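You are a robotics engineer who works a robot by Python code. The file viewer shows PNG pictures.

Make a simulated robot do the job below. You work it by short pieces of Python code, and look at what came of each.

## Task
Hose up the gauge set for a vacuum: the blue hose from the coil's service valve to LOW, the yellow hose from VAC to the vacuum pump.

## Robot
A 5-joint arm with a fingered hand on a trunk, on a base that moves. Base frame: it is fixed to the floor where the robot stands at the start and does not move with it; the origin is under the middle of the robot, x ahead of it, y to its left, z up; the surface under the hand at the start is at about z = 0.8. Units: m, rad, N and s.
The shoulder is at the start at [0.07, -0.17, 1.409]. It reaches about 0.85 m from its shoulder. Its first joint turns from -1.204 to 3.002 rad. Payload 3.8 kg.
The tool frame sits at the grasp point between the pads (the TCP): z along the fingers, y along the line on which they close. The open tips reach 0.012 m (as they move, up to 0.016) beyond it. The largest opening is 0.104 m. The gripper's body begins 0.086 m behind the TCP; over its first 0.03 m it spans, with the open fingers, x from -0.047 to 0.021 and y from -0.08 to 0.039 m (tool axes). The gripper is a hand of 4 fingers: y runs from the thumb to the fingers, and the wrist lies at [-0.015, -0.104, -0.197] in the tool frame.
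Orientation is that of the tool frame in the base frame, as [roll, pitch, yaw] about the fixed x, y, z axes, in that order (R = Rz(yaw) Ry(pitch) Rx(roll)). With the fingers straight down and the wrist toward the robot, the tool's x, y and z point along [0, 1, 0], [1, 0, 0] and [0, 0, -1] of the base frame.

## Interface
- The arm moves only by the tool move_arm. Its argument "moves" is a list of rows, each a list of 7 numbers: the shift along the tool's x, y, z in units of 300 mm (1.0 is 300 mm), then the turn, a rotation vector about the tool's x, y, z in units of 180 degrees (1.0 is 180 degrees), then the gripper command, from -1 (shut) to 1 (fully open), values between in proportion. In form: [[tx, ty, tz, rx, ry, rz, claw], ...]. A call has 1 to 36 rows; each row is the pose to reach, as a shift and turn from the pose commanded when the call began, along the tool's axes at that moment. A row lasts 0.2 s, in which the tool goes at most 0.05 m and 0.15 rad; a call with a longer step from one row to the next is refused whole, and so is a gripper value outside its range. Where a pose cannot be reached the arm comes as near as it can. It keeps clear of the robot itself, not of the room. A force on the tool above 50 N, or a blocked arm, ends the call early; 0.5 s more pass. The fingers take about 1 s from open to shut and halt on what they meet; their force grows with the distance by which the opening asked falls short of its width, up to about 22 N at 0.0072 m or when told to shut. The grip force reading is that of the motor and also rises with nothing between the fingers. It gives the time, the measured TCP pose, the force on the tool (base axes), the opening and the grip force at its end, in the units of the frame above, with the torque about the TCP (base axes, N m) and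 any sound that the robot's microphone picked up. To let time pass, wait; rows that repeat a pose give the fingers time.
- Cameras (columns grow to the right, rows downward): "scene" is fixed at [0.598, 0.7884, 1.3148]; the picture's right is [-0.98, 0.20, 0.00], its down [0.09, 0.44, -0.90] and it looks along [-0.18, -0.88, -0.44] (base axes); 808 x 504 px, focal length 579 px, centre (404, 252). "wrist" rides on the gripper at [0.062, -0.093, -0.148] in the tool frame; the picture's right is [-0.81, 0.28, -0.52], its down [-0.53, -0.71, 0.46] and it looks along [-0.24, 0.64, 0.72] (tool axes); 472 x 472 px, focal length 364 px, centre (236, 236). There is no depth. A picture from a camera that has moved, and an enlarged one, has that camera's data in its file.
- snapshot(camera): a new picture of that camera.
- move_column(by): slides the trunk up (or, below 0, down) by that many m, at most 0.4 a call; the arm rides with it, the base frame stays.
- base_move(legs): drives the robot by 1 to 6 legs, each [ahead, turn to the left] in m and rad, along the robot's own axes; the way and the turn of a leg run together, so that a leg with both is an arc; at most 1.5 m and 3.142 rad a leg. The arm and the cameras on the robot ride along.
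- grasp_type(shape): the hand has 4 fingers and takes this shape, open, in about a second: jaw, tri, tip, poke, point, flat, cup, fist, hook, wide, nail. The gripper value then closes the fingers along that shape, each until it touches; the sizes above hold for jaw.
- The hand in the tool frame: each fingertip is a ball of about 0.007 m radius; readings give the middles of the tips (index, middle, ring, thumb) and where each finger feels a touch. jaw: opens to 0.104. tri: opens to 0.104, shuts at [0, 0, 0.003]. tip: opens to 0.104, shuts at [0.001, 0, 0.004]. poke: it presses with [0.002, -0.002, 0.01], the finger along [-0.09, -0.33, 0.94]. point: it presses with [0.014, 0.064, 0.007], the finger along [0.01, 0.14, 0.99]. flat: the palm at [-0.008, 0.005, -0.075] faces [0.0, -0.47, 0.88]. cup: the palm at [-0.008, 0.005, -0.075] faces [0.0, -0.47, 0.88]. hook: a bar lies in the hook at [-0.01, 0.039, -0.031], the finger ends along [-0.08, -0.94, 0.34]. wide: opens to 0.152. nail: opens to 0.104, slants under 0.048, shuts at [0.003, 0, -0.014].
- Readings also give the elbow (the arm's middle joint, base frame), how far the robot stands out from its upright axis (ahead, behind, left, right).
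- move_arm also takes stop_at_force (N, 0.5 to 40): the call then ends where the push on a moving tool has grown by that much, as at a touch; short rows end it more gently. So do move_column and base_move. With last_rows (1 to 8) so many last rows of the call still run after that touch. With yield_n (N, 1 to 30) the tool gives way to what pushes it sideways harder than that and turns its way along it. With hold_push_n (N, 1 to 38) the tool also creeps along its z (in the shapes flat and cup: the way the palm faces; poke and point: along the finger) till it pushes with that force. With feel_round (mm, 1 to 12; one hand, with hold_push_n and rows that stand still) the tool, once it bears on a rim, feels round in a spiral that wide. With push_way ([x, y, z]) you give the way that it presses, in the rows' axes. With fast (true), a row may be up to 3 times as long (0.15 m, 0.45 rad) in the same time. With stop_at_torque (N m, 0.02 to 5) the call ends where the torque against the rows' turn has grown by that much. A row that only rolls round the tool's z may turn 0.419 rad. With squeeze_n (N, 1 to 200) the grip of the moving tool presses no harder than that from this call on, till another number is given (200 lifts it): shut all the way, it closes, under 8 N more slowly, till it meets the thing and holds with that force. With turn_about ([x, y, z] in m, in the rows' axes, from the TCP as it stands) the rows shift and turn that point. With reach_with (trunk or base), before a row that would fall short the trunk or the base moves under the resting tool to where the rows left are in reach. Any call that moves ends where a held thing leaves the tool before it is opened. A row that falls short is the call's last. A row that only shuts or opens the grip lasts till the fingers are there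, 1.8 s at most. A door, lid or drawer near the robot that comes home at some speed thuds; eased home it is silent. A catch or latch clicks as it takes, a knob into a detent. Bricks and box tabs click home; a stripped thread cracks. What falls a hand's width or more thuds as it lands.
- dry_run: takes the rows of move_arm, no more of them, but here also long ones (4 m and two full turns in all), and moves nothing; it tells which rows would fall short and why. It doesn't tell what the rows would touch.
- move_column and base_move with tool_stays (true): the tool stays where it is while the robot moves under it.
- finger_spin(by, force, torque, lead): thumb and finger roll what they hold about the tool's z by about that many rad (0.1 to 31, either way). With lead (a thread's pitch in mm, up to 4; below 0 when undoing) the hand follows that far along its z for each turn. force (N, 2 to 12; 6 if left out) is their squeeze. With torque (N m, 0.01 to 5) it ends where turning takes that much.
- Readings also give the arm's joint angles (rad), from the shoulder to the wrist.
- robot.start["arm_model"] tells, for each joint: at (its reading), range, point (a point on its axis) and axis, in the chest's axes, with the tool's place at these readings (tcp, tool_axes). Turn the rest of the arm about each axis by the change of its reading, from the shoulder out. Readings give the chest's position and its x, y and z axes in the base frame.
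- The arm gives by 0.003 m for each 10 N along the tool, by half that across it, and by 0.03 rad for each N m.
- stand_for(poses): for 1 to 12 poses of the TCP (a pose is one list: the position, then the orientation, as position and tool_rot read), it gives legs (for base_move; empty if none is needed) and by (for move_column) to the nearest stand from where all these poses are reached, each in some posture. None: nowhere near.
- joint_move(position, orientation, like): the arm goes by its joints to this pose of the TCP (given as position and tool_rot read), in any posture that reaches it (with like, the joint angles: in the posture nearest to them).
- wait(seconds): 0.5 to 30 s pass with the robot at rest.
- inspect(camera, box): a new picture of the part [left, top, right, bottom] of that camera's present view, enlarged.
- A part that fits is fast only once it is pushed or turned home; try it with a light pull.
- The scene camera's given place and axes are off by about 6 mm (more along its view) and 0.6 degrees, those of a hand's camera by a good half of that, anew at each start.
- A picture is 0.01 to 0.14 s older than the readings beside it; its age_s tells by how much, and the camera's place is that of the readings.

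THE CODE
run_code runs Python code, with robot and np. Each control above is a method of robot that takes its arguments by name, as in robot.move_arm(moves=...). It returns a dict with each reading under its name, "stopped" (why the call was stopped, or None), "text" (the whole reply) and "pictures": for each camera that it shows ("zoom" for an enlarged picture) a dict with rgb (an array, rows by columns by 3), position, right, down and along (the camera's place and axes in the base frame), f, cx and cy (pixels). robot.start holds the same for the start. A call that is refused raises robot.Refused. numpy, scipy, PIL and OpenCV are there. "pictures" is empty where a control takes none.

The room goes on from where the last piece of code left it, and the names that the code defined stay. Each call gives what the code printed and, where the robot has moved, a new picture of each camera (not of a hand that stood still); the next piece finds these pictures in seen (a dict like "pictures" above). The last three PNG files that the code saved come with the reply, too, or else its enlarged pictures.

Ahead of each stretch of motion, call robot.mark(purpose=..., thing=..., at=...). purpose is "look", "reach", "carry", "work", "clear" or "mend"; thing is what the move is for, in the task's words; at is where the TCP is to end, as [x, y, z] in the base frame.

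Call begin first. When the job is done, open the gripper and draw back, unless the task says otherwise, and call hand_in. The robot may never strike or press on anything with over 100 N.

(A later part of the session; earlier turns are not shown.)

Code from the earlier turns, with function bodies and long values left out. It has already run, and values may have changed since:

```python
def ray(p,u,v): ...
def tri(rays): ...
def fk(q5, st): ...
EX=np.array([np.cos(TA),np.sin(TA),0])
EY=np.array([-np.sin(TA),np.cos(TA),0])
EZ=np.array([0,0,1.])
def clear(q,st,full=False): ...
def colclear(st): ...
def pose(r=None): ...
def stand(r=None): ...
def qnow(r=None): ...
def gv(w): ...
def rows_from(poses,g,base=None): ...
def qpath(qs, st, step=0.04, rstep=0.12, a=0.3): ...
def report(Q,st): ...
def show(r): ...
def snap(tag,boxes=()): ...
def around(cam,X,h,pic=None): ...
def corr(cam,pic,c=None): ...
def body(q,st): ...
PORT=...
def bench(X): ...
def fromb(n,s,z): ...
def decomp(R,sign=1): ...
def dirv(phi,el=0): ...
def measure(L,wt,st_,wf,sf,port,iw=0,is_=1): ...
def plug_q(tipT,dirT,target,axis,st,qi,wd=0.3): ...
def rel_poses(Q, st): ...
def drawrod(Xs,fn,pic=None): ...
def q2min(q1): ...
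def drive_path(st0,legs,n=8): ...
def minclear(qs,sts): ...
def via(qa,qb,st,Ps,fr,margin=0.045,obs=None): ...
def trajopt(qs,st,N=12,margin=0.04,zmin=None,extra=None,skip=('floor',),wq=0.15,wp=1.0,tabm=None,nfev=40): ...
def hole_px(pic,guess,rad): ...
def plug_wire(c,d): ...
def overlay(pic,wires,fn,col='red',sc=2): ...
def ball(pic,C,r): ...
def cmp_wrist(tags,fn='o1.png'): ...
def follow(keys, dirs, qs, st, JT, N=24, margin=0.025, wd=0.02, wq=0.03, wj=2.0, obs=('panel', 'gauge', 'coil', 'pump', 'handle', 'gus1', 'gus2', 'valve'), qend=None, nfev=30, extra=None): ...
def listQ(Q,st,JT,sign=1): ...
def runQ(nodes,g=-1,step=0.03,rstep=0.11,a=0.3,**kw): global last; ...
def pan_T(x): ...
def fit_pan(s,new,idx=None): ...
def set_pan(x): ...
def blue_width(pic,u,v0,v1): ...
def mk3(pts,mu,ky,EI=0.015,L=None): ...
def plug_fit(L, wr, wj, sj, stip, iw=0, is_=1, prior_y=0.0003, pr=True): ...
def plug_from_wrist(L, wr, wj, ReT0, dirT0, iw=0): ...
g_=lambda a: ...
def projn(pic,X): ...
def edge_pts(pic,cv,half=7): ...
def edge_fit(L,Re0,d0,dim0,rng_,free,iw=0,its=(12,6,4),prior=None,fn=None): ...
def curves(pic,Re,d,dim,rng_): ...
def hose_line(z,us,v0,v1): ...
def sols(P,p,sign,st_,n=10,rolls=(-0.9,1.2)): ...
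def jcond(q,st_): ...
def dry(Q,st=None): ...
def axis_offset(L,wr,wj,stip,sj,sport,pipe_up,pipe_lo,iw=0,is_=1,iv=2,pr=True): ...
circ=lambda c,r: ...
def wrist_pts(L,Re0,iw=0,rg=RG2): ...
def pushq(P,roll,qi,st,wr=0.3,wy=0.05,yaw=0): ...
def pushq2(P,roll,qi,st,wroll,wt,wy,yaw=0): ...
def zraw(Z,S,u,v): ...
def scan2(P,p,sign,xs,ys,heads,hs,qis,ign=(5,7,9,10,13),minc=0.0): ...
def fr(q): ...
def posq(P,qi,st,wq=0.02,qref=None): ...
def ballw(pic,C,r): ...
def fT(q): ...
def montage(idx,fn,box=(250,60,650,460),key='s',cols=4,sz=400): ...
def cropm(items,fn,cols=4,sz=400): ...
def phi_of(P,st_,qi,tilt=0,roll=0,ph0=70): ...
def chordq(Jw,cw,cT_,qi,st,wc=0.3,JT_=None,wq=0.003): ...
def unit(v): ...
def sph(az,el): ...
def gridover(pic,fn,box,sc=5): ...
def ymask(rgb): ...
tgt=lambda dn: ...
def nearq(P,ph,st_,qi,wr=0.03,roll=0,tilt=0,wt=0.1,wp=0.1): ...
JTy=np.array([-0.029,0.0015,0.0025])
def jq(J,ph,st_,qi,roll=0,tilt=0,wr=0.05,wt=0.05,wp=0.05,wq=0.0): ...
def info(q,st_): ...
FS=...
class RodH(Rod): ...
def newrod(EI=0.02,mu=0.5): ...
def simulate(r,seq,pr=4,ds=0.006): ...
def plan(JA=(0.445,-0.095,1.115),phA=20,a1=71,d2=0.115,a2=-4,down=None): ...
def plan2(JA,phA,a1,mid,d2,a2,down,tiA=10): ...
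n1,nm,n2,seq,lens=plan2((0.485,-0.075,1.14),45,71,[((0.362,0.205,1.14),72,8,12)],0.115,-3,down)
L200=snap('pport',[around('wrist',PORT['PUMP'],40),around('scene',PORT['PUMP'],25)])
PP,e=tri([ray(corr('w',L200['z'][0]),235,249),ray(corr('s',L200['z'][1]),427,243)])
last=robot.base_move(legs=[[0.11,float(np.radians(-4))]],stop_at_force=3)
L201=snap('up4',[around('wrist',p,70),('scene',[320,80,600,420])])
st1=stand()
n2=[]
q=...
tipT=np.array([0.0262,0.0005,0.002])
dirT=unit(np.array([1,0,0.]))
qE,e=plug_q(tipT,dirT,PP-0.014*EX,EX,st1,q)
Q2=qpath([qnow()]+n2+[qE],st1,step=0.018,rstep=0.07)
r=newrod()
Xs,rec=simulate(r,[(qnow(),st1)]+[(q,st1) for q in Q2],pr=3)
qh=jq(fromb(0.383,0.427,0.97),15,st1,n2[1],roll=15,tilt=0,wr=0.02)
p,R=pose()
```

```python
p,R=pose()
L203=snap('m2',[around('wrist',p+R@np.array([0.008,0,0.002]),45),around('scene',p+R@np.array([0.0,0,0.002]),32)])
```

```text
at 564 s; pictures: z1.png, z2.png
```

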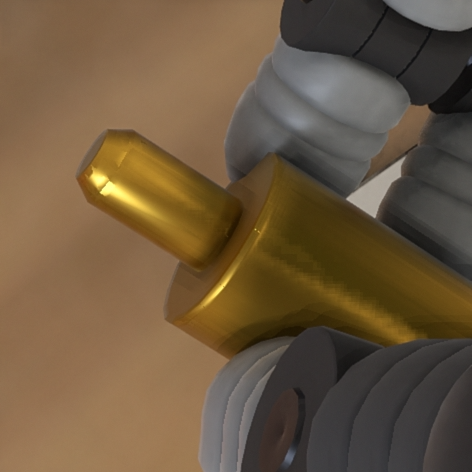

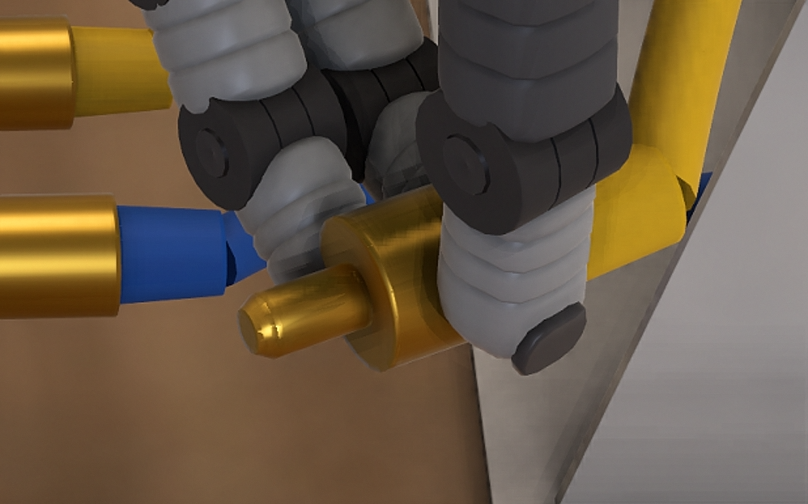

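```python
tipT,dirT=measure(L203,(93,153),(248,332),((276+167)/2,(153+318)/2),(357,293),PP)
dirT=unit(0.5*dirT+0.5*np.array([1,0.03,0]))
st1=stand()
qE,e=plug_q(tipT,dirT,PP-0.012*EX,EX,st1,n2[3]);print(*info(qE,st1),e)
qa,e=plug_q(tipT,dirT,PP-0.014*EX+0.05*EZ+0.008*EY,dirv(3),st1,n2[2]);print(*info(qa,st1),e)
ok=runQ([qa,qE],g=-1,step=0.014,rstep=0.05,hold=True)
p,R=pose();print(bench(p-PP),decomp(R))
L204=snap('p1',[around('wrist',PP-0.01*EX,60),around('scene',PP-0.02*EX,42)])
```

```text
tip-port (n,s,z) mm [-19.   27.2  98. ] miss [0.7 0.7] pin len 14.1 dir [ 0.948  0.313 -0.05 ] | in tool tip [0.0255 0.0003 0.0032] dir [0.998 0.053 0.016]
[ 0.46  0.16  0.87 -1.6   2.72] [0.386 0.417 0.871] [-3.8, 1.3, 20.0] chord 0.152 {'panel': (0.026, 19), 'gauge': (0.038, 9), 'pump': (0.033, 9), 'blow': (0.037, 10)} 3.6840408755053986e-09
[ 0.38  0.17  1.17 -1.77  2.57] [0.385 0.417 0.921] [5.0, 1.4, 21.8] chord 0.16 {'gauge': (0.037, 9)} 8.912516946862822e-09
10 rows; end [0.4546 0.3744 0.875 ] [ 0.46  0.16  0.87 -1.6   2.72] {'panel': (0.026, 19), 'gauge': (0.036, 9), 'pump': (0.031, 9), 'blow': (0.037, 10)}
every row is in reach
{'t': 566.8, 'stopped': None, 'position': [0.4536, 0.3742, 0.8764], 'tool_rot': [-2.792, -0.023, -0.065], 'force': [-0.5, -0.1, -0.9], 'moment': [-0.02, -0.01, -0.05], 'gripper_width': 0.0147, 'gripper_force': 21.9, 'joint angles': [0.452, 0.155, 0.0, 0.89, 0.0, -1.607, 2.721], 'chest position': [0.0021, 0.0347, 1.4771], 'robot x, y, heading': [0.002, 0.0328, 1.167]}
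mean force: [0.16, 1.35, -0.46]
fingertips: [[0.0078, 0.0138, 0.0031], [-0.0098, 0.0141, 0.003], [-0.0255, -0.0033, -0.066], [0.0002, -0.0129, 0.002]]
touch: [[0.0078, 0.0101, 0.0027], [-0.0098, 0.0094, 0.0028], -, [-0.0003, -0.0079, 0.0017]]
joints allow a turn about the tool's z of: [0.0, 0.0]
[-0.0377 -0.001   0.0048] {'phi': np.float64(-3.7), 'tilt': np.float64(1.3), 'roll': np.float64(20.0)}
at 567 s; pictures: scene, wrist, z1.png, z2.png
```

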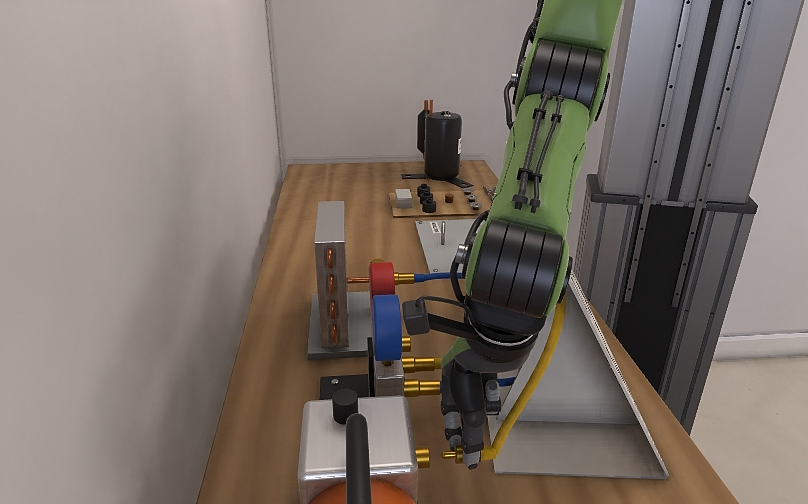

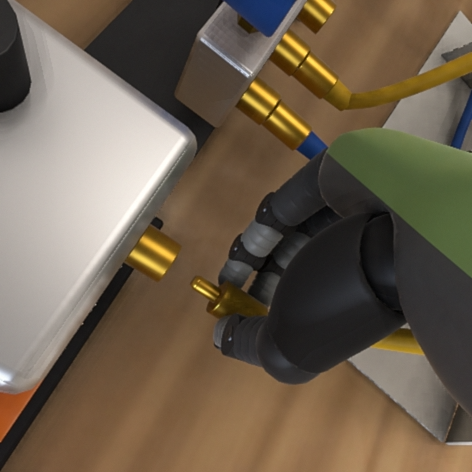

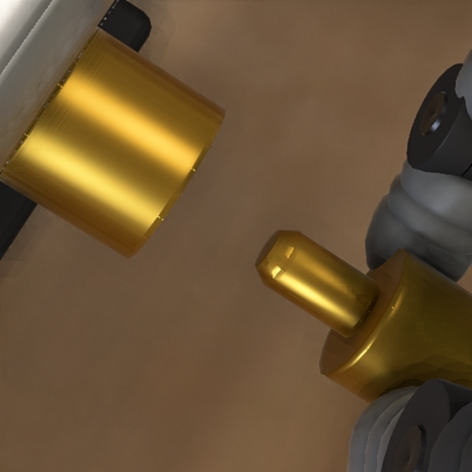

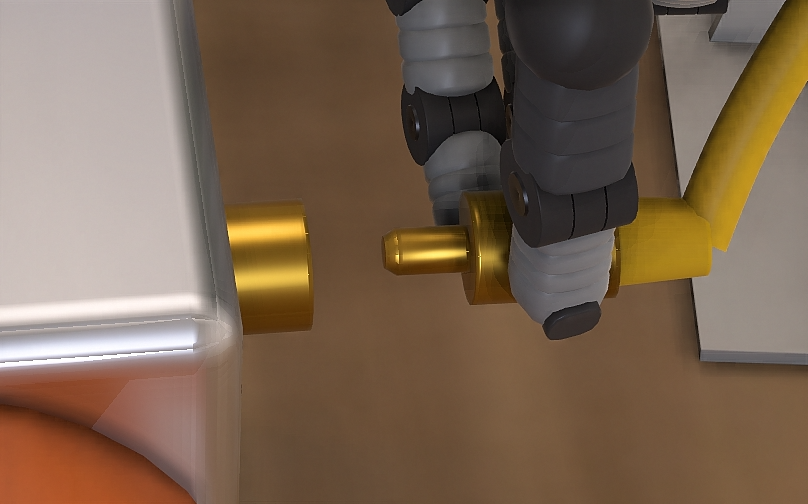

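```python
W=corr('w',L204['z'][0]);Z=corr('s',L204['z'][1]);p,R=pose();st1=stand()
PP2,e=tri([ray(W,178,183.5),ray(Z,306.5,264)]);print(bench(PP2).round(4),np.round(e,4),(bench(PP2-PP)*1e3).round(1))
tipT,dT=measure(L204,(268,247),(385,253),(362.5,311.5),(468.5,248),PP2)
dirT=unit(0.6*dT+0.4*dirT)
robot.mark(purpose='work',thing='yellow hose',at=[float(v) for v in PP2-0.018*EX])
qa,e=plug_q(tipT,dirT,PP2-0.0075*EX,EX,st1,qnow());qb,e=plug_q(tipT,dirT,PP2-0.003*EX,EX,st1,qa);print(qb,e)
ok=runQ([qa,qb],g=-1,step=0.004,rstep=0.03,stop_at_force=4)
p,R=pose();print(bench(p-PP2),decomp(R))
L205=snap('p2',[around('wrist',PP2-0.005*EX,50),around('scene',PP2-0.014*EX,36)])
```

```text
[0.4514 0.4167 0.869 ] [0.0009 0.0009] [ 0.3 -2.4 -2.6]
tip-port (n,s,z) mm [-13.1   1.1   2.2] miss [0.9 0.7] pin len 14.3 dir [ 0.999 -0.033 -0.005] | in tool tip [0.0247 0.0031 0.005 ] dir [0.997 0.074 0.003]
[ 0.4678  0.1692  0.8505 -1.5831  2.6915] 4.162954613351331e-09
4 rows; end [0.4628 0.3726 0.8745] [ 0.47  0.17  0.85 -1.58  2.69] {'panel': (0.026, 19), 'gauge': (0.03, 9), 'pump': (0.024, 9), 'blow': (0.035, 10)}
every row is in reach
{'t': 568.0, 'stopped': None, 'position': [0.4651, 0.3719, 0.8717], 'tool_rot': [-2.8, -0.024, -0.048], 'force': [-0.1, 0.6, 0.1], 'moment': [0.0, -0.01, -0.04], 'gripper_width': 0.0147, 'gripper_force': 21.6, 'joint angles': [0.48, 0.171, 0.0, 0.826, 0.0, -1.578, 2.693], 'chest position': [0.0022, 0.0348, 1.4771], 'robot x, y, heading': [0.002, 0.0328, 1.167]}
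fingertips: [[0.0078, 0.0138, 0.0031], [-0.0098, 0.0141, 0.003], [-0.0255, -0.0033, -0.066], [0.0002, -0.0129, 0.002]]
touch: [[0.0086, 0.0105, 0.0036], [-0.01, 0.0091, 0.0031], -, [-0.0001, -0.0086, 0.0019]]
joints allow a turn about the tool's z of: [0.0, 0.0]
[-0.0263  0.0003  0.0027] {'phi': np.float64(-2.8), 'tilt': np.float64(1.4), 'roll': np.float64(19.6)}
at 568 s; pictures: scene, wrist, z1.png, z2.png
```

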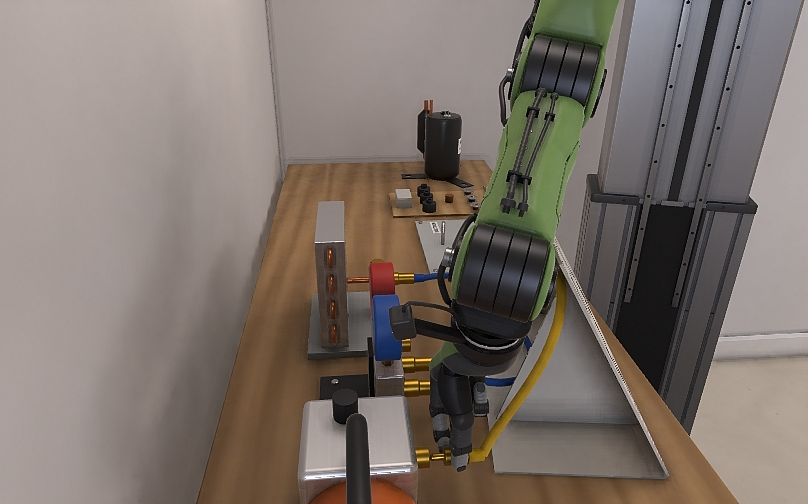

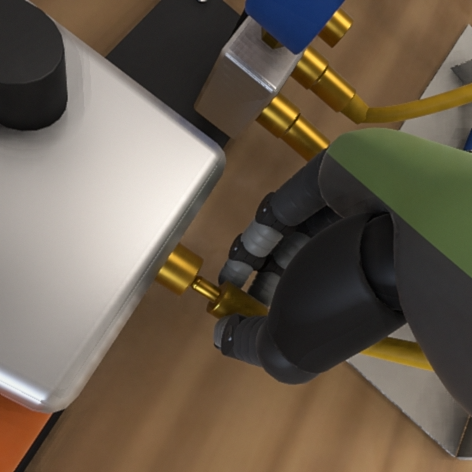

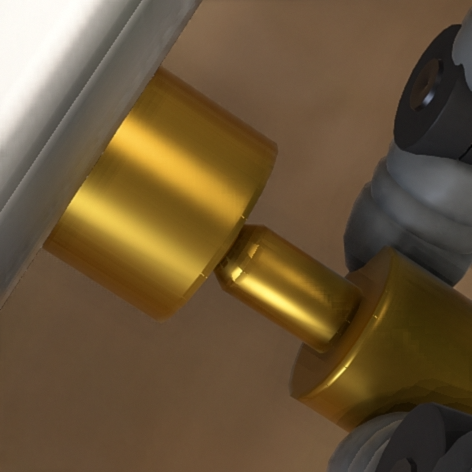

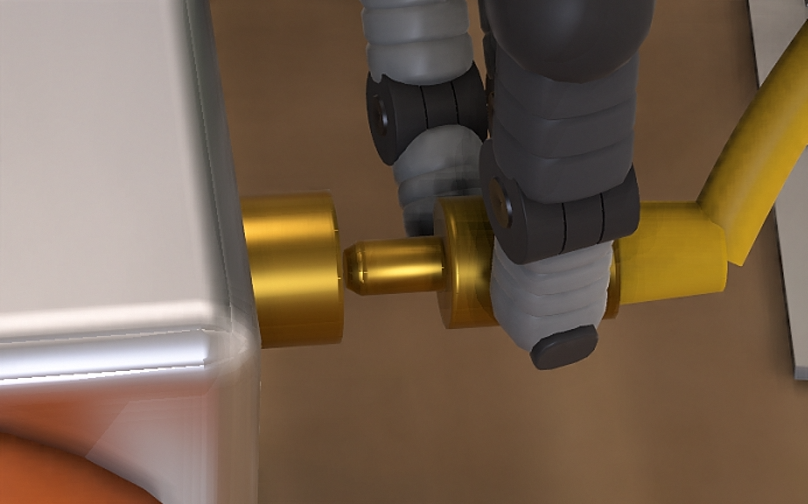

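```python
W=corr('w',L205['z'][0]);Z=corr('s',L205['z'][1]);p,R=pose();st1=stand()
PP2,e=tri([ray(W,220.5,232.5),ray(Z,336,267)]);print(bench(PP2).round(4),np.round(e,4))
tipT,dT=measure(L205,(229,248),(346,268),((388+292)/2,(246+393)/2),(443,263),PP2)
T=p+R@tipT;off_=bench(T-PP2);print(off_)
tgt=lambda dn:T+EX*(dn-off_[0])-0.8*(EY*off_[1]+EZ*off_[2])
qs=[];q=qnow()
for dn in (0.0,0.004,0.0075):
    q,e=plug_q(tipT,dirT,tgt(dn),EX,st1,q);qs.append(q)
ok=runQ(qs,g=-1,step=0.003,rstep=0.03,stop_at_force=3.5,hold=True)
p,R=pose();print((bench(p-PP2)*1e3).round(1),decomp(R))
L206=snap('p3',[around('wrist',PP2-0.005*EX,50),around('scene',PP2-0.014*EX,36)])
```

```text
[0.4506 0.4175 0.8697] [0. 0.]
tip-port (n,s,z) mm [-1.4  1.   0.7] miss [0.1 0.1] pin len 14.0 dir [0.998 0.023 0.061] | in tool tip [0.0241 0.0004 0.0018] dir [ 0.999  0.017 -0.045]
[-0.0014  0.001   0.0007]
5 rows; end [0.4734 0.3707 0.8732] [ 0.5   0.18  0.78 -1.56  2.68] {'panel': (0.03, 19), 'gauge': (0.023, 9), 'pump': (0.013, 9), 'handle': (0.05, 7), 'blow': (0.034, 10)}
every row is in reach
{'t': 569.6, 'stopped': "stopped in row 6: the force on the tool changed by as much as was asked; the commanded pose now lies on the row's line, as far along as the tool got", 'position': [0.4712, 0.3695, 0.8715], 'tool_rot': [-2.806, -0.027, -0.047], 'force': [-1.1, 2.6, 0.0], 'moment': [-0.04, -0.03, 0.02], 'gripper_width': 0.0147, 'gripper_force': 21.9, 'joint angles': [0.492, 0.18, 0.0, 0.794, 0.0, -1.562, 2.683], 'chest position': [0.0018, 0.0349, 1.4771], 'robot x, y, heading': [0.002, 0.0328, 1.167]}
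fingertips: [[0.0087, 0.0129, 0.0028], [-0.0098, 0.0141, 0.003], [-0.0255, -0.0033, -0.066], [-0.0024, -0.0133, 0.0021]]
touch: [[0.0071, 0.0089, 0.0025], [-0.0099, 0.0099, 0.0032], -, [-0.0013, -0.0084, 0.0017]]
joints allow a turn about the tool's z of: [0.0, 0.0]
stopped in row 6: the force on the tool changed by as much as was asked; the commanded pose now lies on the row's line, as far along as the tool got
[-19.2  -2.3   1.8] {'phi': np.float64(-2.7), 'tilt': np.float64(1.5), 'roll': np.float64(19.2)}
at 570 s; pictures: scene, wrist, z1.png, z2.png
```

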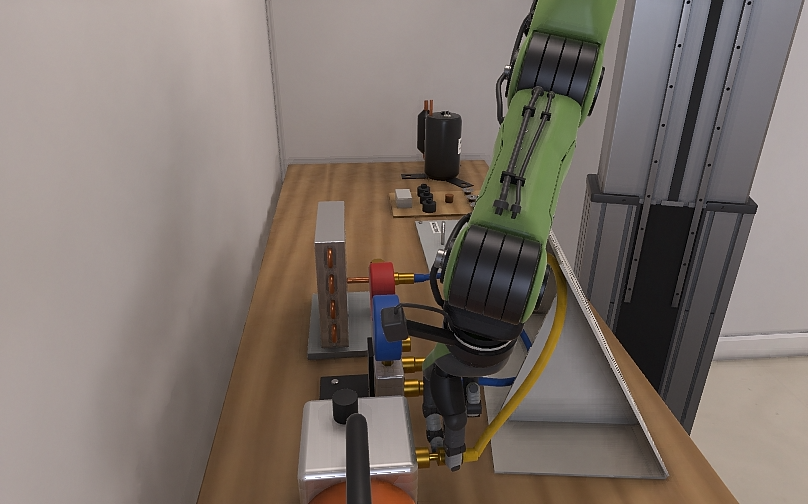

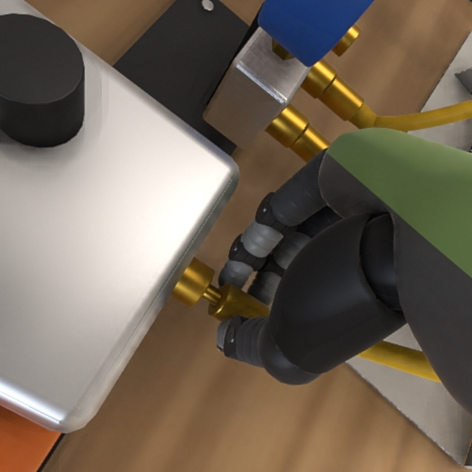

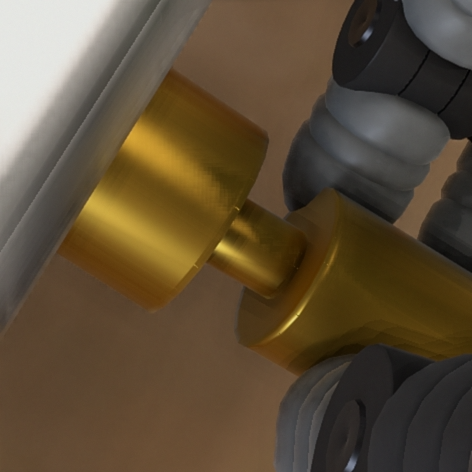

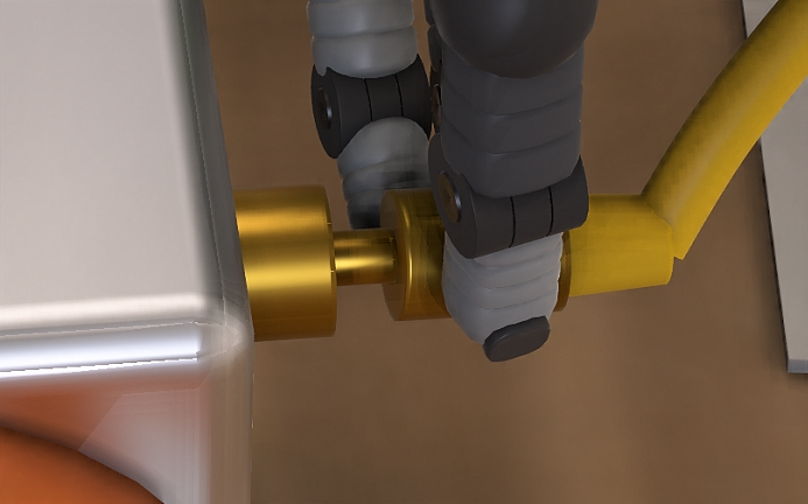

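```python
st1=stand();p,R=pose();T=p+R@tipT
dirH=R.T@EX   # keep the hand's present attitude
qs=[];q=qnow()
for dn in (0.0025,0.005,0.007):
    q,e=plug_q(tipT,dirH,T+EX*dn+0.0011*EY,EX,st1,q);qs.append(q)
rows=rows_from(rel_poses(qs+[qs[-1]]*3,st1),-1)
t_=robot.dry_run(moves=rows)['text'].split('\n')[0];print(t_)
if 'every row' in t_:
    last=robot.move_arm(moves=rows,stop_at_force=14);show(last)
p,R=pose();print((bench(p-PP2)*1e3).round(1),decomp(R))
L207=snap('p4',[around('wrist',PP2-0.005*EX,50),around('scene',PP2-0.014*EX,36)])
```

```text
every row is in reach
{'t': 571.0, 'stopped': None, 'position': [0.4747, 0.3686, 0.8717], 'tool_rot': [-2.812, -0.025, -0.046], 'force': [-8.1, 0.6, 0.5], 'moment': [0.0, 0.0, -0.06], 'gripper_width': 0.0151, 'gripper_force': 22.2, 'joint angles': [0.511, 0.185, 0.0, 0.756, 0.0, -1.548, 2.677], 'chest position': [-0.0006, 0.0353, 1.4772], 'robot x, y, heading': [0.002, 0.0328, 1.167]}
mean force: [-7.11, 1.17, 0.74]
fingertips: [[0.0087, 0.0129, 0.0028], [-0.0098, 0.0141, 0.003], [-0.0255, -0.0033, -0.066], [-0.0008, -0.0128, 0.0017]]
touch: [[0.0078, 0.0094, 0.0027], [-0.0102, 0.0089, 0.0034], -, [-0.0015, -0.0078, 0.0018]]
joints allow a turn about the tool's z of: [0.0, 0.0]
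[-15.6  -2.8   2. ] {'phi': np.float64(-2.6), 'tilt': np.float64(1.4), 'roll': np.float64(18.9)}
at 571 s; pictures: scene, wrist, z1.png, z2.png
```

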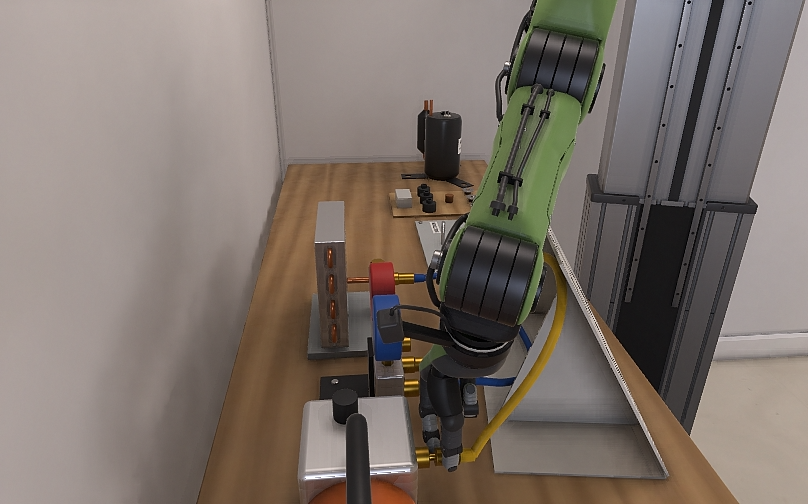

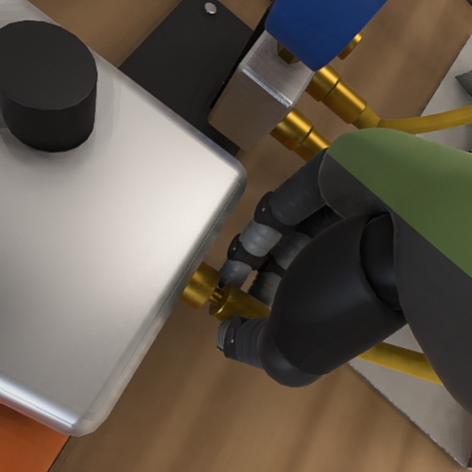

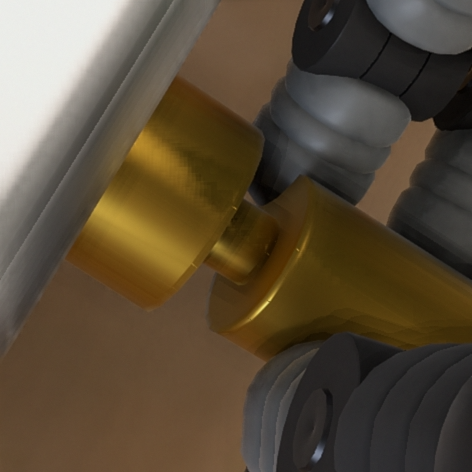

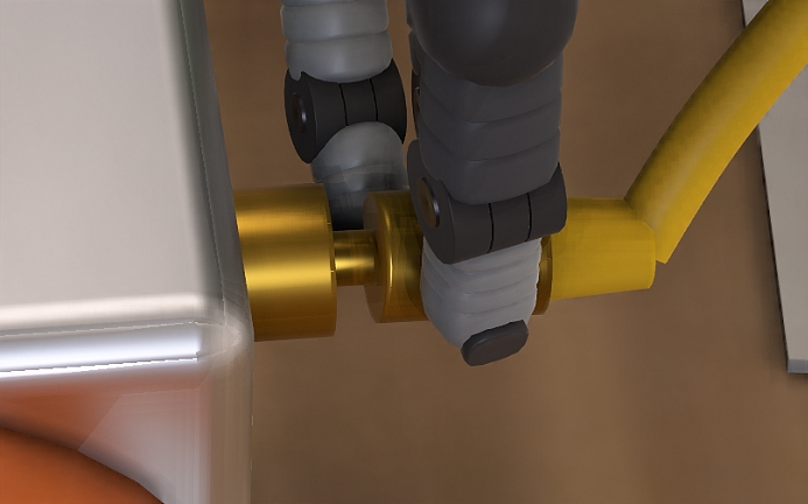

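```python
st1=stand();p,R=pose();T=p+R@tipT;dirH=R.T@EX
qs=[];q=qnow()
for dn in (-0.002,-0.002,-0.0065,-0.011,-0.011):
    q,e=plug_q(tipT,dirH,T+EX*dn+0.0005*EY,EX,st1,q);qs.append(q)
rows=rows_from(rel_poses(qs,st1),[-1]+[gv(0.024)]*4)
t_=robot.dry_run(moves=rows)['text'].split('\n')[0];print(t_)
if 'every row' in t_:
    last=robot.move_arm(moves=rows);show(last)
p,R=pose();print((bench(p-PP2)*1e3).round(1),decomp(R))
L208=snap('p5',[around('wrist',PP2-0.014*EX,55),around('scene',PP2-0.018*EX,36)])
```

```text
every row is in reach
{'t': 572.7, 'stopped': None, 'position': [0.4674, 0.3706, 0.8719], 'tool_rot': [-2.793, -0.028, -0.045], 'force': [-0.4, 0.1, 0.1], 'moment': [0.06, 0.02, 0.03], 'gripper_width': 0.0261, 'gripper_force': 0.1, 'joint angles': [0.473, 0.175, 0.0, 0.831, 0.0, -1.569, 2.691], 'chest position': [0.0029, 0.0354, 1.4755], 'robot x, y, heading': [0.002, 0.0328, 1.167]}
fingertips: [[0.0091, 0.0168, 0.0029], [-0.0106, 0.0177, 0.0035], [-0.0255, -0.0033, -0.066], [-0.0014, -0.0171, 0.0005]]
joints allow a turn about the tool's z of: [0.0, 0.0]
[-23.1  -1.5   2.2] {'phi': np.float64(-2.6), 'tilt': np.float64(1.6), 'roll': np.float64(20.0)}
at 573 s; pictures: scene, wrist, z1.png, z2.png
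```

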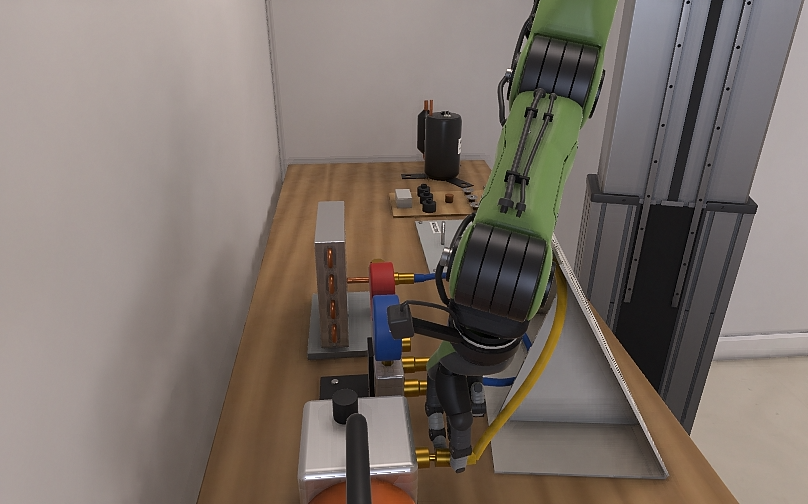

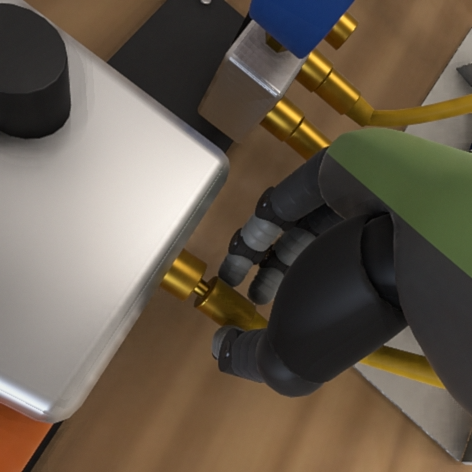

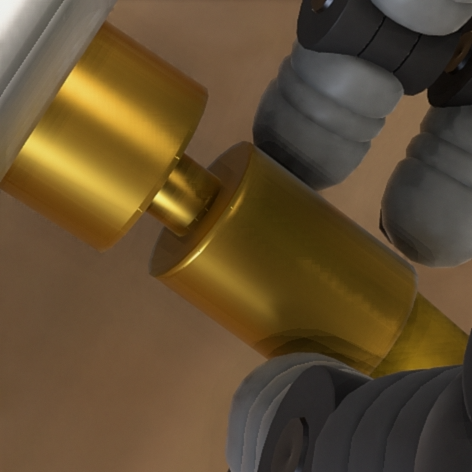

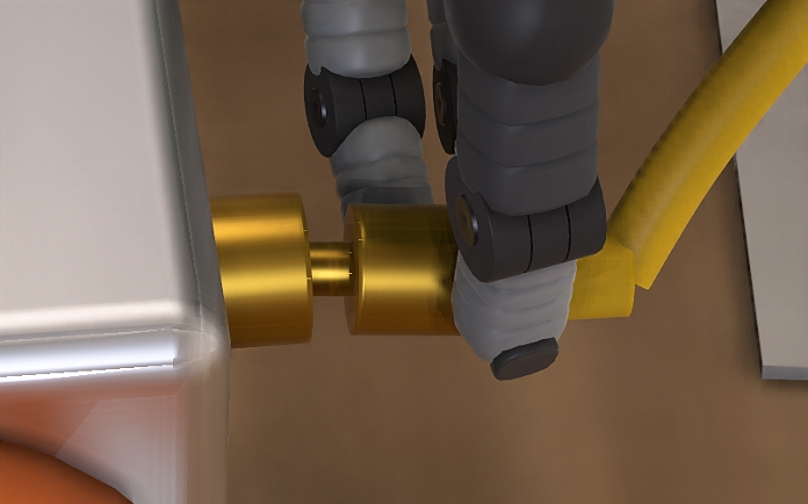

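```python
st1=stand();p,R=pose();T=p+R@tipT;dirH=R.T@EX
q,e=plug_q(tipT,dirH,T-0.0016*EX+0.0008*R[:,2],EX,st1,qnow())
rows=rows_from(rel_poses([q]*4,st1),[gv(0.024),gv(0.024),-1,-1])
last=robot.move_arm(moves=rows);show(last)
p,R=pose();print((bench(p-PP2)*1e3).round(1),decomp(R))
L209=snap('p6',[around('wrist',PP2-0.014*EX,55),around('scene',PP2-0.018*EX,36)])
```

```text
{'t': 574.5, 'stopped': None, 'position': [0.4645, 0.3727, 0.8715], 'tool_rot': [-2.795, -0.028, -0.05], 'force': [-2.1, -0.7, -0.9], 'moment': [0.01, 0.05, -0.08], 'gripper_width': 0.0111, 'gripper_force': 19.3, 'joint angles': [0.471, 0.171, 0.0, 0.834, 0.0, -1.571, 2.693], 'chest position': [0.0025, 0.0354, 1.4755], 'robot x, y, heading': [0.002, 0.0328, 1.167]}
mean force: [-0.46, 0.1, -0.06]
fingertips: [[0.0096, 0.0117, 0.0043], [-0.0081, 0.0084, 0.0034], [-0.0251, -0.0071, -0.0581], [0.0006, -0.016, 0.0032]]
touch: [[0.0106, 0.0071, 0.0039], [-0.0058, 0.0055, 0.0026], -, [0.0002, -0.0112, 0.002]]
joints allow a turn about the tool's z of: [0.0, 0.0]
[-26.2   0.2   1.8] {'phi': np.float64(-2.9), 'tilt': np.float64(1.6), 'roll': np.float64(19.9)}
at 574 s; pictures: scene, wrist, z1.png, z2.png
```

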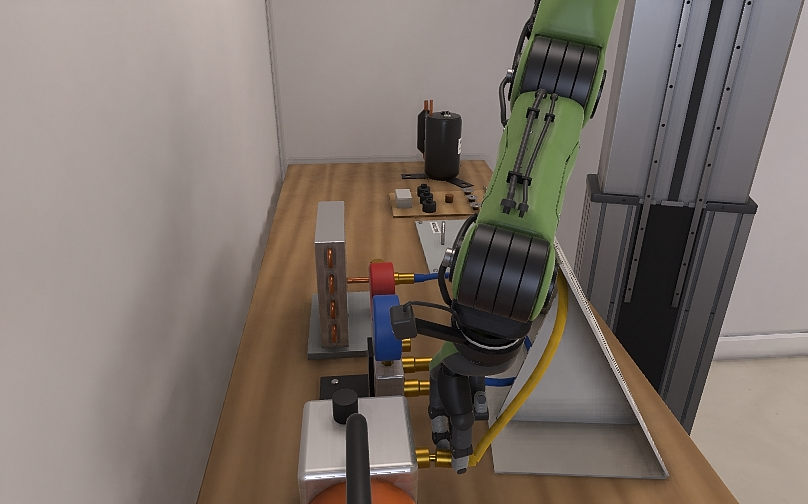

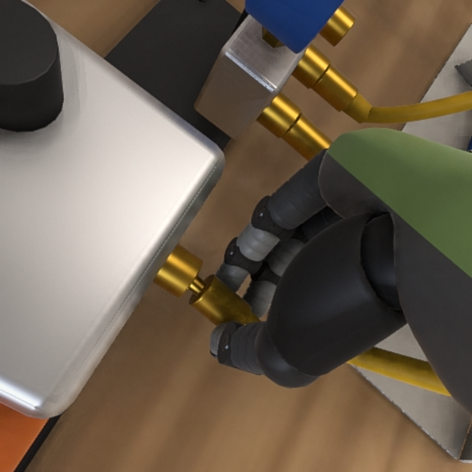

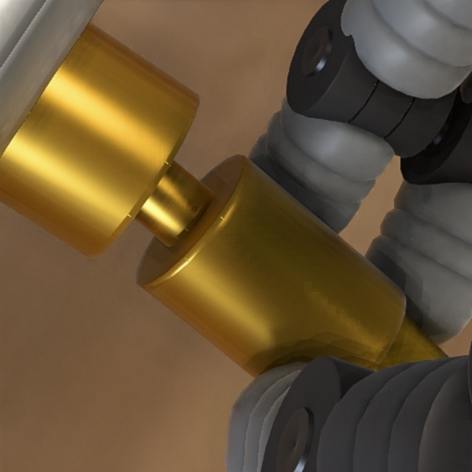

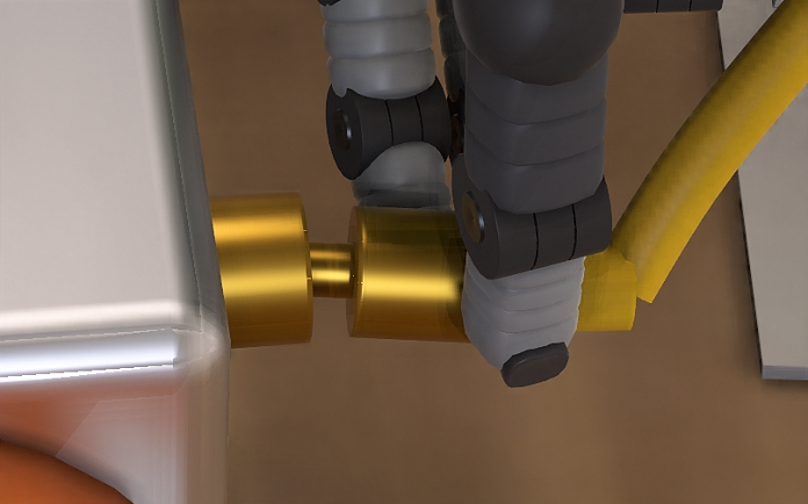

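```python
st1=stand();p,R=pose();T=p+R@tipT;dirH=R.T@EX
qs=[];q=qnow()
for dn,ds,dz in ((0.001,-0.002,0.0003),(0.003,-0.0038,0.0006)):
    q,e=plug_q(tipT,dirH,T+EX*dn+ds*EY+dz*EZ,EX,st1,q);qs.append(q)
rows=rows_from(rel_poses(qs+[qs[-1]]*2,st1),-1)
t_=robot.dry_run(moves=rows)['text'].split('\n')[0];print(t_)
if 'every row' in t_:
    last=robot.move_arm(moves=rows,stop_at_force=12);show(last)
p,R=pose();print((bench(p-PP2)*1e3).round(1),decomp(R))
L210=snap('p7',[around('wrist',PP2-0.014*EX,55),around('scene',PP2-0.018*EX,36)])
```

```text
every row is in reach
{'t': 575.5, 'stopped': None, 'position': [0.4659, 0.3684, 0.8705], 'tool_rot': [-2.805, -0.025, -0.048], 'force': [-4.7, 2.4, 1.1], 'moment': [0.03, 0.02, -0.04], 'gripper_width': 0.01, 'gripper_force': 21.9, 'joint angles': [0.476, 0.175, 0.0, 0.824, 0.0, -1.574, 2.688], 'chest position': [0.0006, 0.0348, 1.4772], 'robot x, y, heading': [0.002, 0.0329, 1.167]}
mean force: [-4.86, 1.46, -0.03]
fingertips: [[0.0067, 0.011, 0.0034], [-0.0096, 0.0079, 0.0026], [-0.0254, -0.0057, -0.0649], [-0.0006, -0.0158, 0.0033]]
touch: [[0.007, 0.0075, 0.0037], [-0.0082, 0.0039, 0.0032], -, [-0.0011, -0.0113, 0.0034]]
joints allow a turn about the tool's z of: [0.0, 0.0]
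[-24.3  -3.9   0.8] {'phi': np.float64(-2.8), 'tilt': np.float64(1.4), 'roll': np.float64(19.3)}
at 575 s; pictures: scene, wrist, z1.png, z2.png
```

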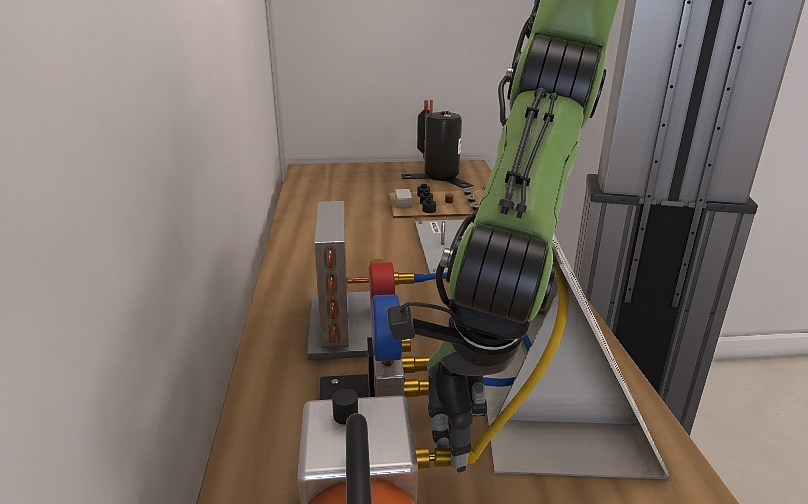

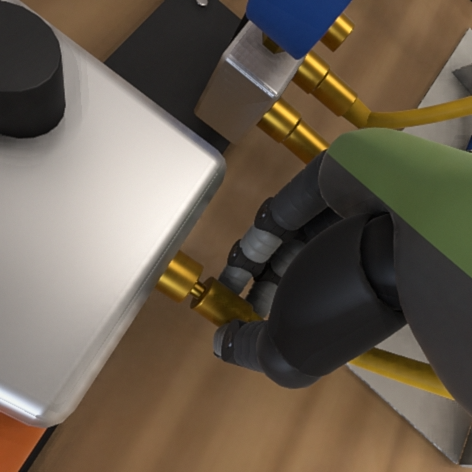

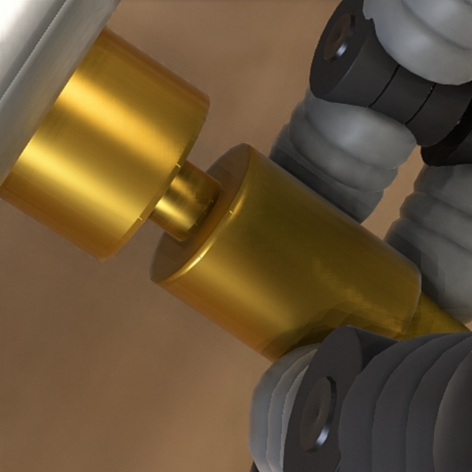

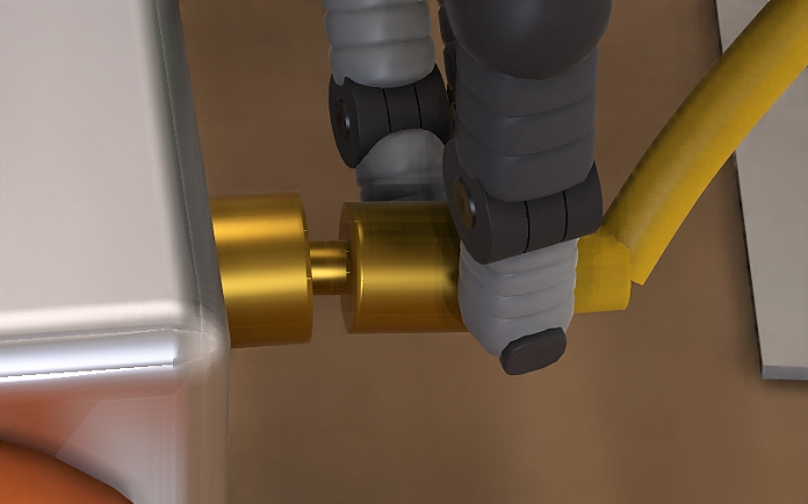

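```python
st1=stand();p,R=pose();T=p+R@tipT;dirH=R.T@EX
qs=[];q=qnow()
for dn in (0.002,0.005,0.008,0.0105):
    q,e=plug_q(tipT,dirH,T+EX*dn-0.001*EY+0.0006*EZ,EX,st1,q);qs.append(q)
rows=rows_from(rel_poses(qs+[qs[-1]]*2,st1),-1)
t_=robot.dry_run(moves=rows)['text'].split('\n')[0];print(t_)
if 'every row' in t_:
    last=robot.move_arm(moves=rows,stop_at_force=19);show(last)
p,R=pose();print((bench(p-PP2)*1e3).round(1),decomp(R))
L211=snap('p8',[around('wrist',PP2-0.014*EX,55),around('scene',PP2-0.018*EX,36)])
```

```text
every row is in reach
{'t': 576.8, 'stopped': None, 'position': [0.4738, 0.3671, 0.8721], 'tool_rot': [-2.817, -0.025, -0.044], 'force': [-10.1, 1.5, 1.5], 'moment': [0.01, 0.1, 0.0], 'gripper_width': 0.01, 'gripper_force': 21.9, 'joint angles': [0.503, 0.187, 0.0, 0.773, 0.0, -1.562, 2.674], 'chest position': [-0.0009, 0.034, 1.4763], 'robot x, y, heading': [0.0019, 0.0328, 1.167]}
mean force: [-10.93, 1.4, 1.51]
fingertips: [[0.0066, 0.0097, 0.0038], [-0.0096, 0.0079, 0.0026], [-0.0255, -0.005, -0.0659], [-0.0029, -0.0158, 0.0027]]
touch: [[0.0072, 0.0061, 0.0038], [-0.009, 0.0039, 0.0031], -, [-0.0033, -0.0112, 0.0031]]
joints allow a turn about the tool's z of: [0.0, 0.0]
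heard: snap
[-16.3  -4.4   2.4] {'phi': np.float64(-2.5), 'tilt': np.float64(1.4), 'roll': np.float64(18.6)}
at 577 s; pictures: scene, wrist, z1.png, z2.png
```

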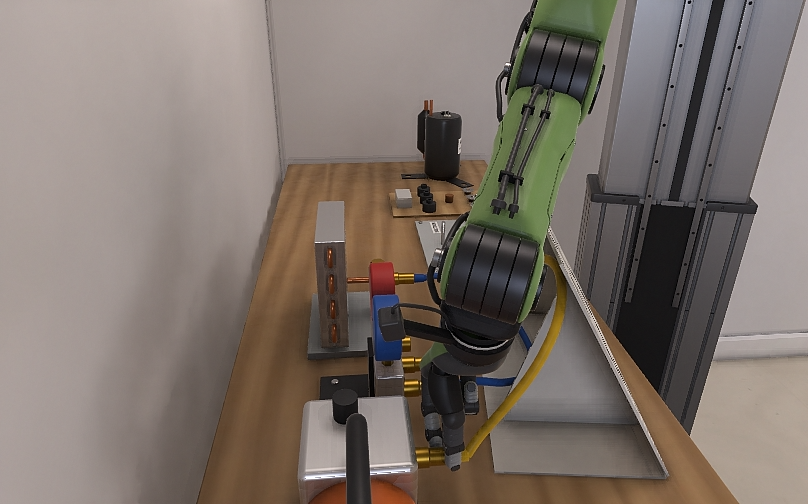

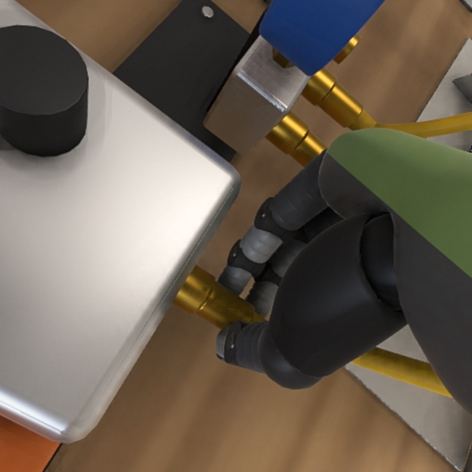

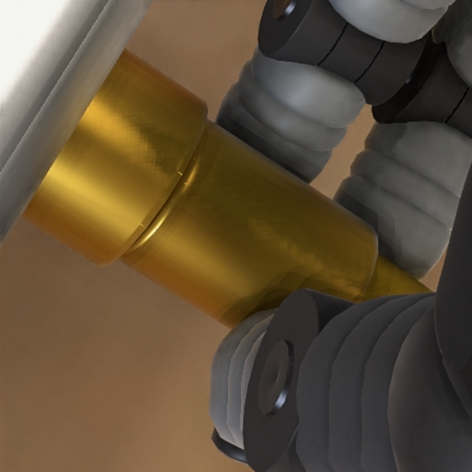

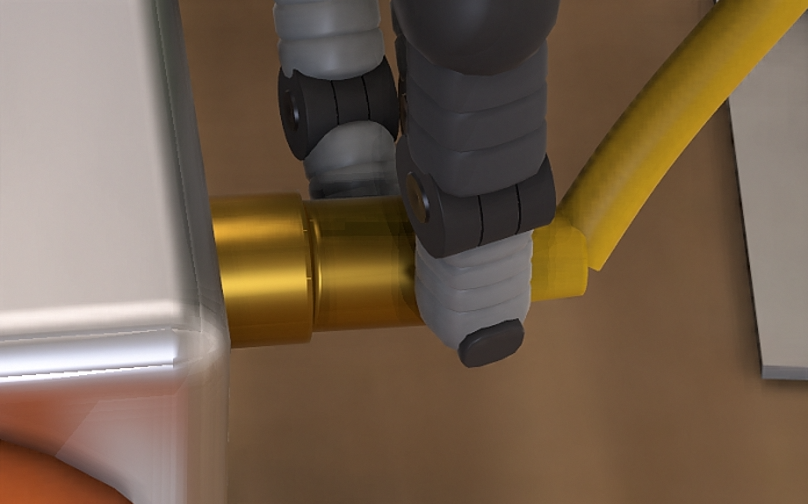

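```python
st1=stand();p,R=pose();T=p+R@tipT;dirH=R.T@EX
qs=[];q=qnow()
for dn in (-0.004,-0.008,-0.012):
    q,e=plug_q(tipT,dirH,T+EX*dn+0.0008*EY,EX,st1,q);qs.append(q)
rows=rows_from(rel_poses(qs+[qs[-1]]*2,st1),-1)
t_=robot.dry_run(moves=rows)['text'].split('\n')[0];print(t_)
if 'every row' in t_:
    last=robot.move_arm(moves=rows);show(last)
p,R=pose();print((bench(p-PP2)*1e3).round(1),decomp(R))
L212=snap('p9',[around('scene',PP2-0.018*EX,36)])
```

```text
every row is in reach
{'t': 578.3, 'stopped': None, 'position': [0.4694, 0.3689, 0.8723], 'tool_rot': [-2.801, -0.031, -0.046], 'force': [4.5, 1.0, -0.5], 'moment': [0.0, -0.01, 0.02], 'gripper_width': 0.0088, 'gripper_force': 22.1, 'joint angles': [0.473, 0.178, 0.0, 0.834, 0.0, -1.578, 2.686], 'chest position': [0.0028, 0.0342, 1.4759], 'robot x, y, heading': [0.002, 0.0328, 1.167]}
mean force: [3.77, 1.08, -0.39]
fingertips: [[0.0068, 0.0111, 0.0043], [-0.0076, 0.0072, 0.0031], [-0.0262, -0.0042, -0.0666], [0.0011, -0.0156, 0.0028]]
touch: [[0.0084, 0.007, 0.0036], [-0.0072, 0.0051, 0.0023], -, [0.001, -0.0101, 0.0029]]
joints allow a turn about the tool's z of: [0.0, 0.0]
[-20.9  -3.    2.6] {'phi': np.float64(-2.6), 'tilt': np.float64(1.8), 'roll': np.float64(19.5)}
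at 578 s; pictures: scene, wrist, z1.png
```

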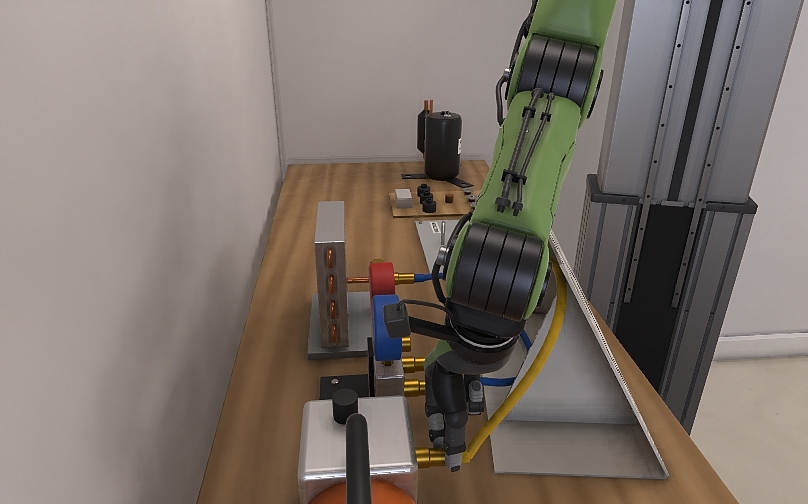

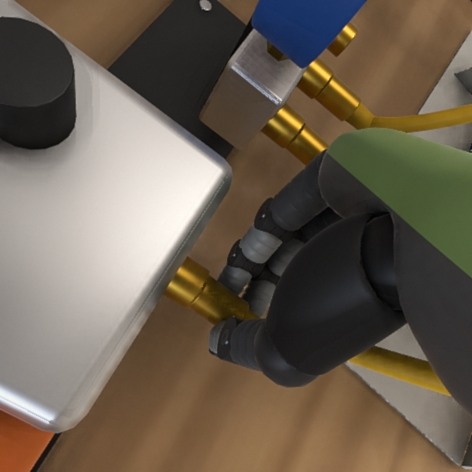

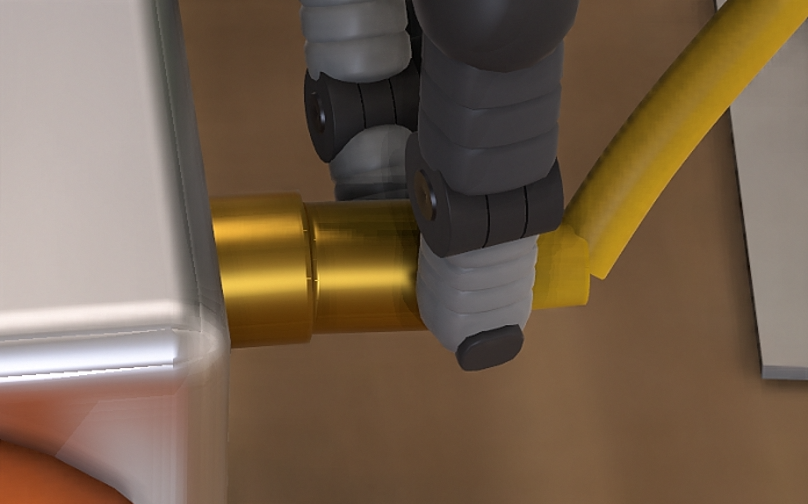

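```python
st1=stand();p,R=pose();b=bench(p);print(b)
r.S=np.zeros((0,3));r.Sr=np.zeros(0);r.go(PP2-0.041*EX);Hs=r.W@r.X
out_=[];q=qnow()
for P,ph,ti in (((b[0]+0.001,b[1]-0.005,b[2]+0.016),-2.6,0),((b[0]+0.001,b[1]-0.008,b[2]+0.04),0,0),((0.437,0.42,0.975),14,0),((0.445,0.435,1.07),32,10),((0.455,0.44,1.17),52,22)):
    q=nearq(fromb(*P),ph,st1,q,wr=0.01,roll=15,tilt=ti);out_.append(q);p_,r_,_=fk(q,st1)
    B,rr=body(q,st1);B=np.vstack([B,p_+FS[:,:3]@r_.T]);rr=np.r_[rr,FS[:,3]]
    print(q.round(2),bench(p_).round(3),[float(v) for v in decomp(r_).values()],{k:v for k,v in clear(q,st1,True).items() if v[0]<0.04},'hose',round((np.linalg.norm(Hs[:,None]-B[None],axis=2)-rr).min()-0.005,3))
Q=qpath([qnow()]+out_,st1,step=0.03,rstep=0.1);report(Q,st1);print(dry(Q))
```

```text
[0.4297 0.4144 0.8723]
[ 0.5   0.19  0.84 -1.67  2.67] [0.431 0.409 0.888] [-2.6, -0.0, 16.1] {'gauge': (0.02, 9), 'pump': (0.017, 9), 'blow': (0.039, 10)} hose 0.016
[ 0.45  0.2   1.   -1.78  2.62] [0.431 0.406 0.912] [-0.0, -0.0, 16.2] {'gauge': (0.017, 9), 'pump': (0.031, 9)} hose 0.028
[ 0.42  0.23  1.28 -1.93  2.38] [0.437 0.42  0.975] [14.0, -0.0, 19.4] {'gauge': (0.022, 10)} hose 0.063
[ 0.31  0.3   1.75 -1.96  2.16] [0.445 0.435 1.07 ] [30.2, 14.4, 26.0] {} hose 0.121
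[ 0.3   0.39  2.06 -1.96  1.93] [0.455 0.44  1.17 ] [48.0, 29.1, 20.1] {} hose 0.173
16 rows; end [0.4972 0.3919 1.1698] [ 0.3   0.39  2.06 -1.96  1.93] {'panel': (0.037, 19), 'gauge': (0.017, 9), 'pump': (0.016, 9), 'handle': (0.043, 9), 'blow': (0.035, 10)}
every row is in reach
at 578 s; pictures: scene, wrist
```

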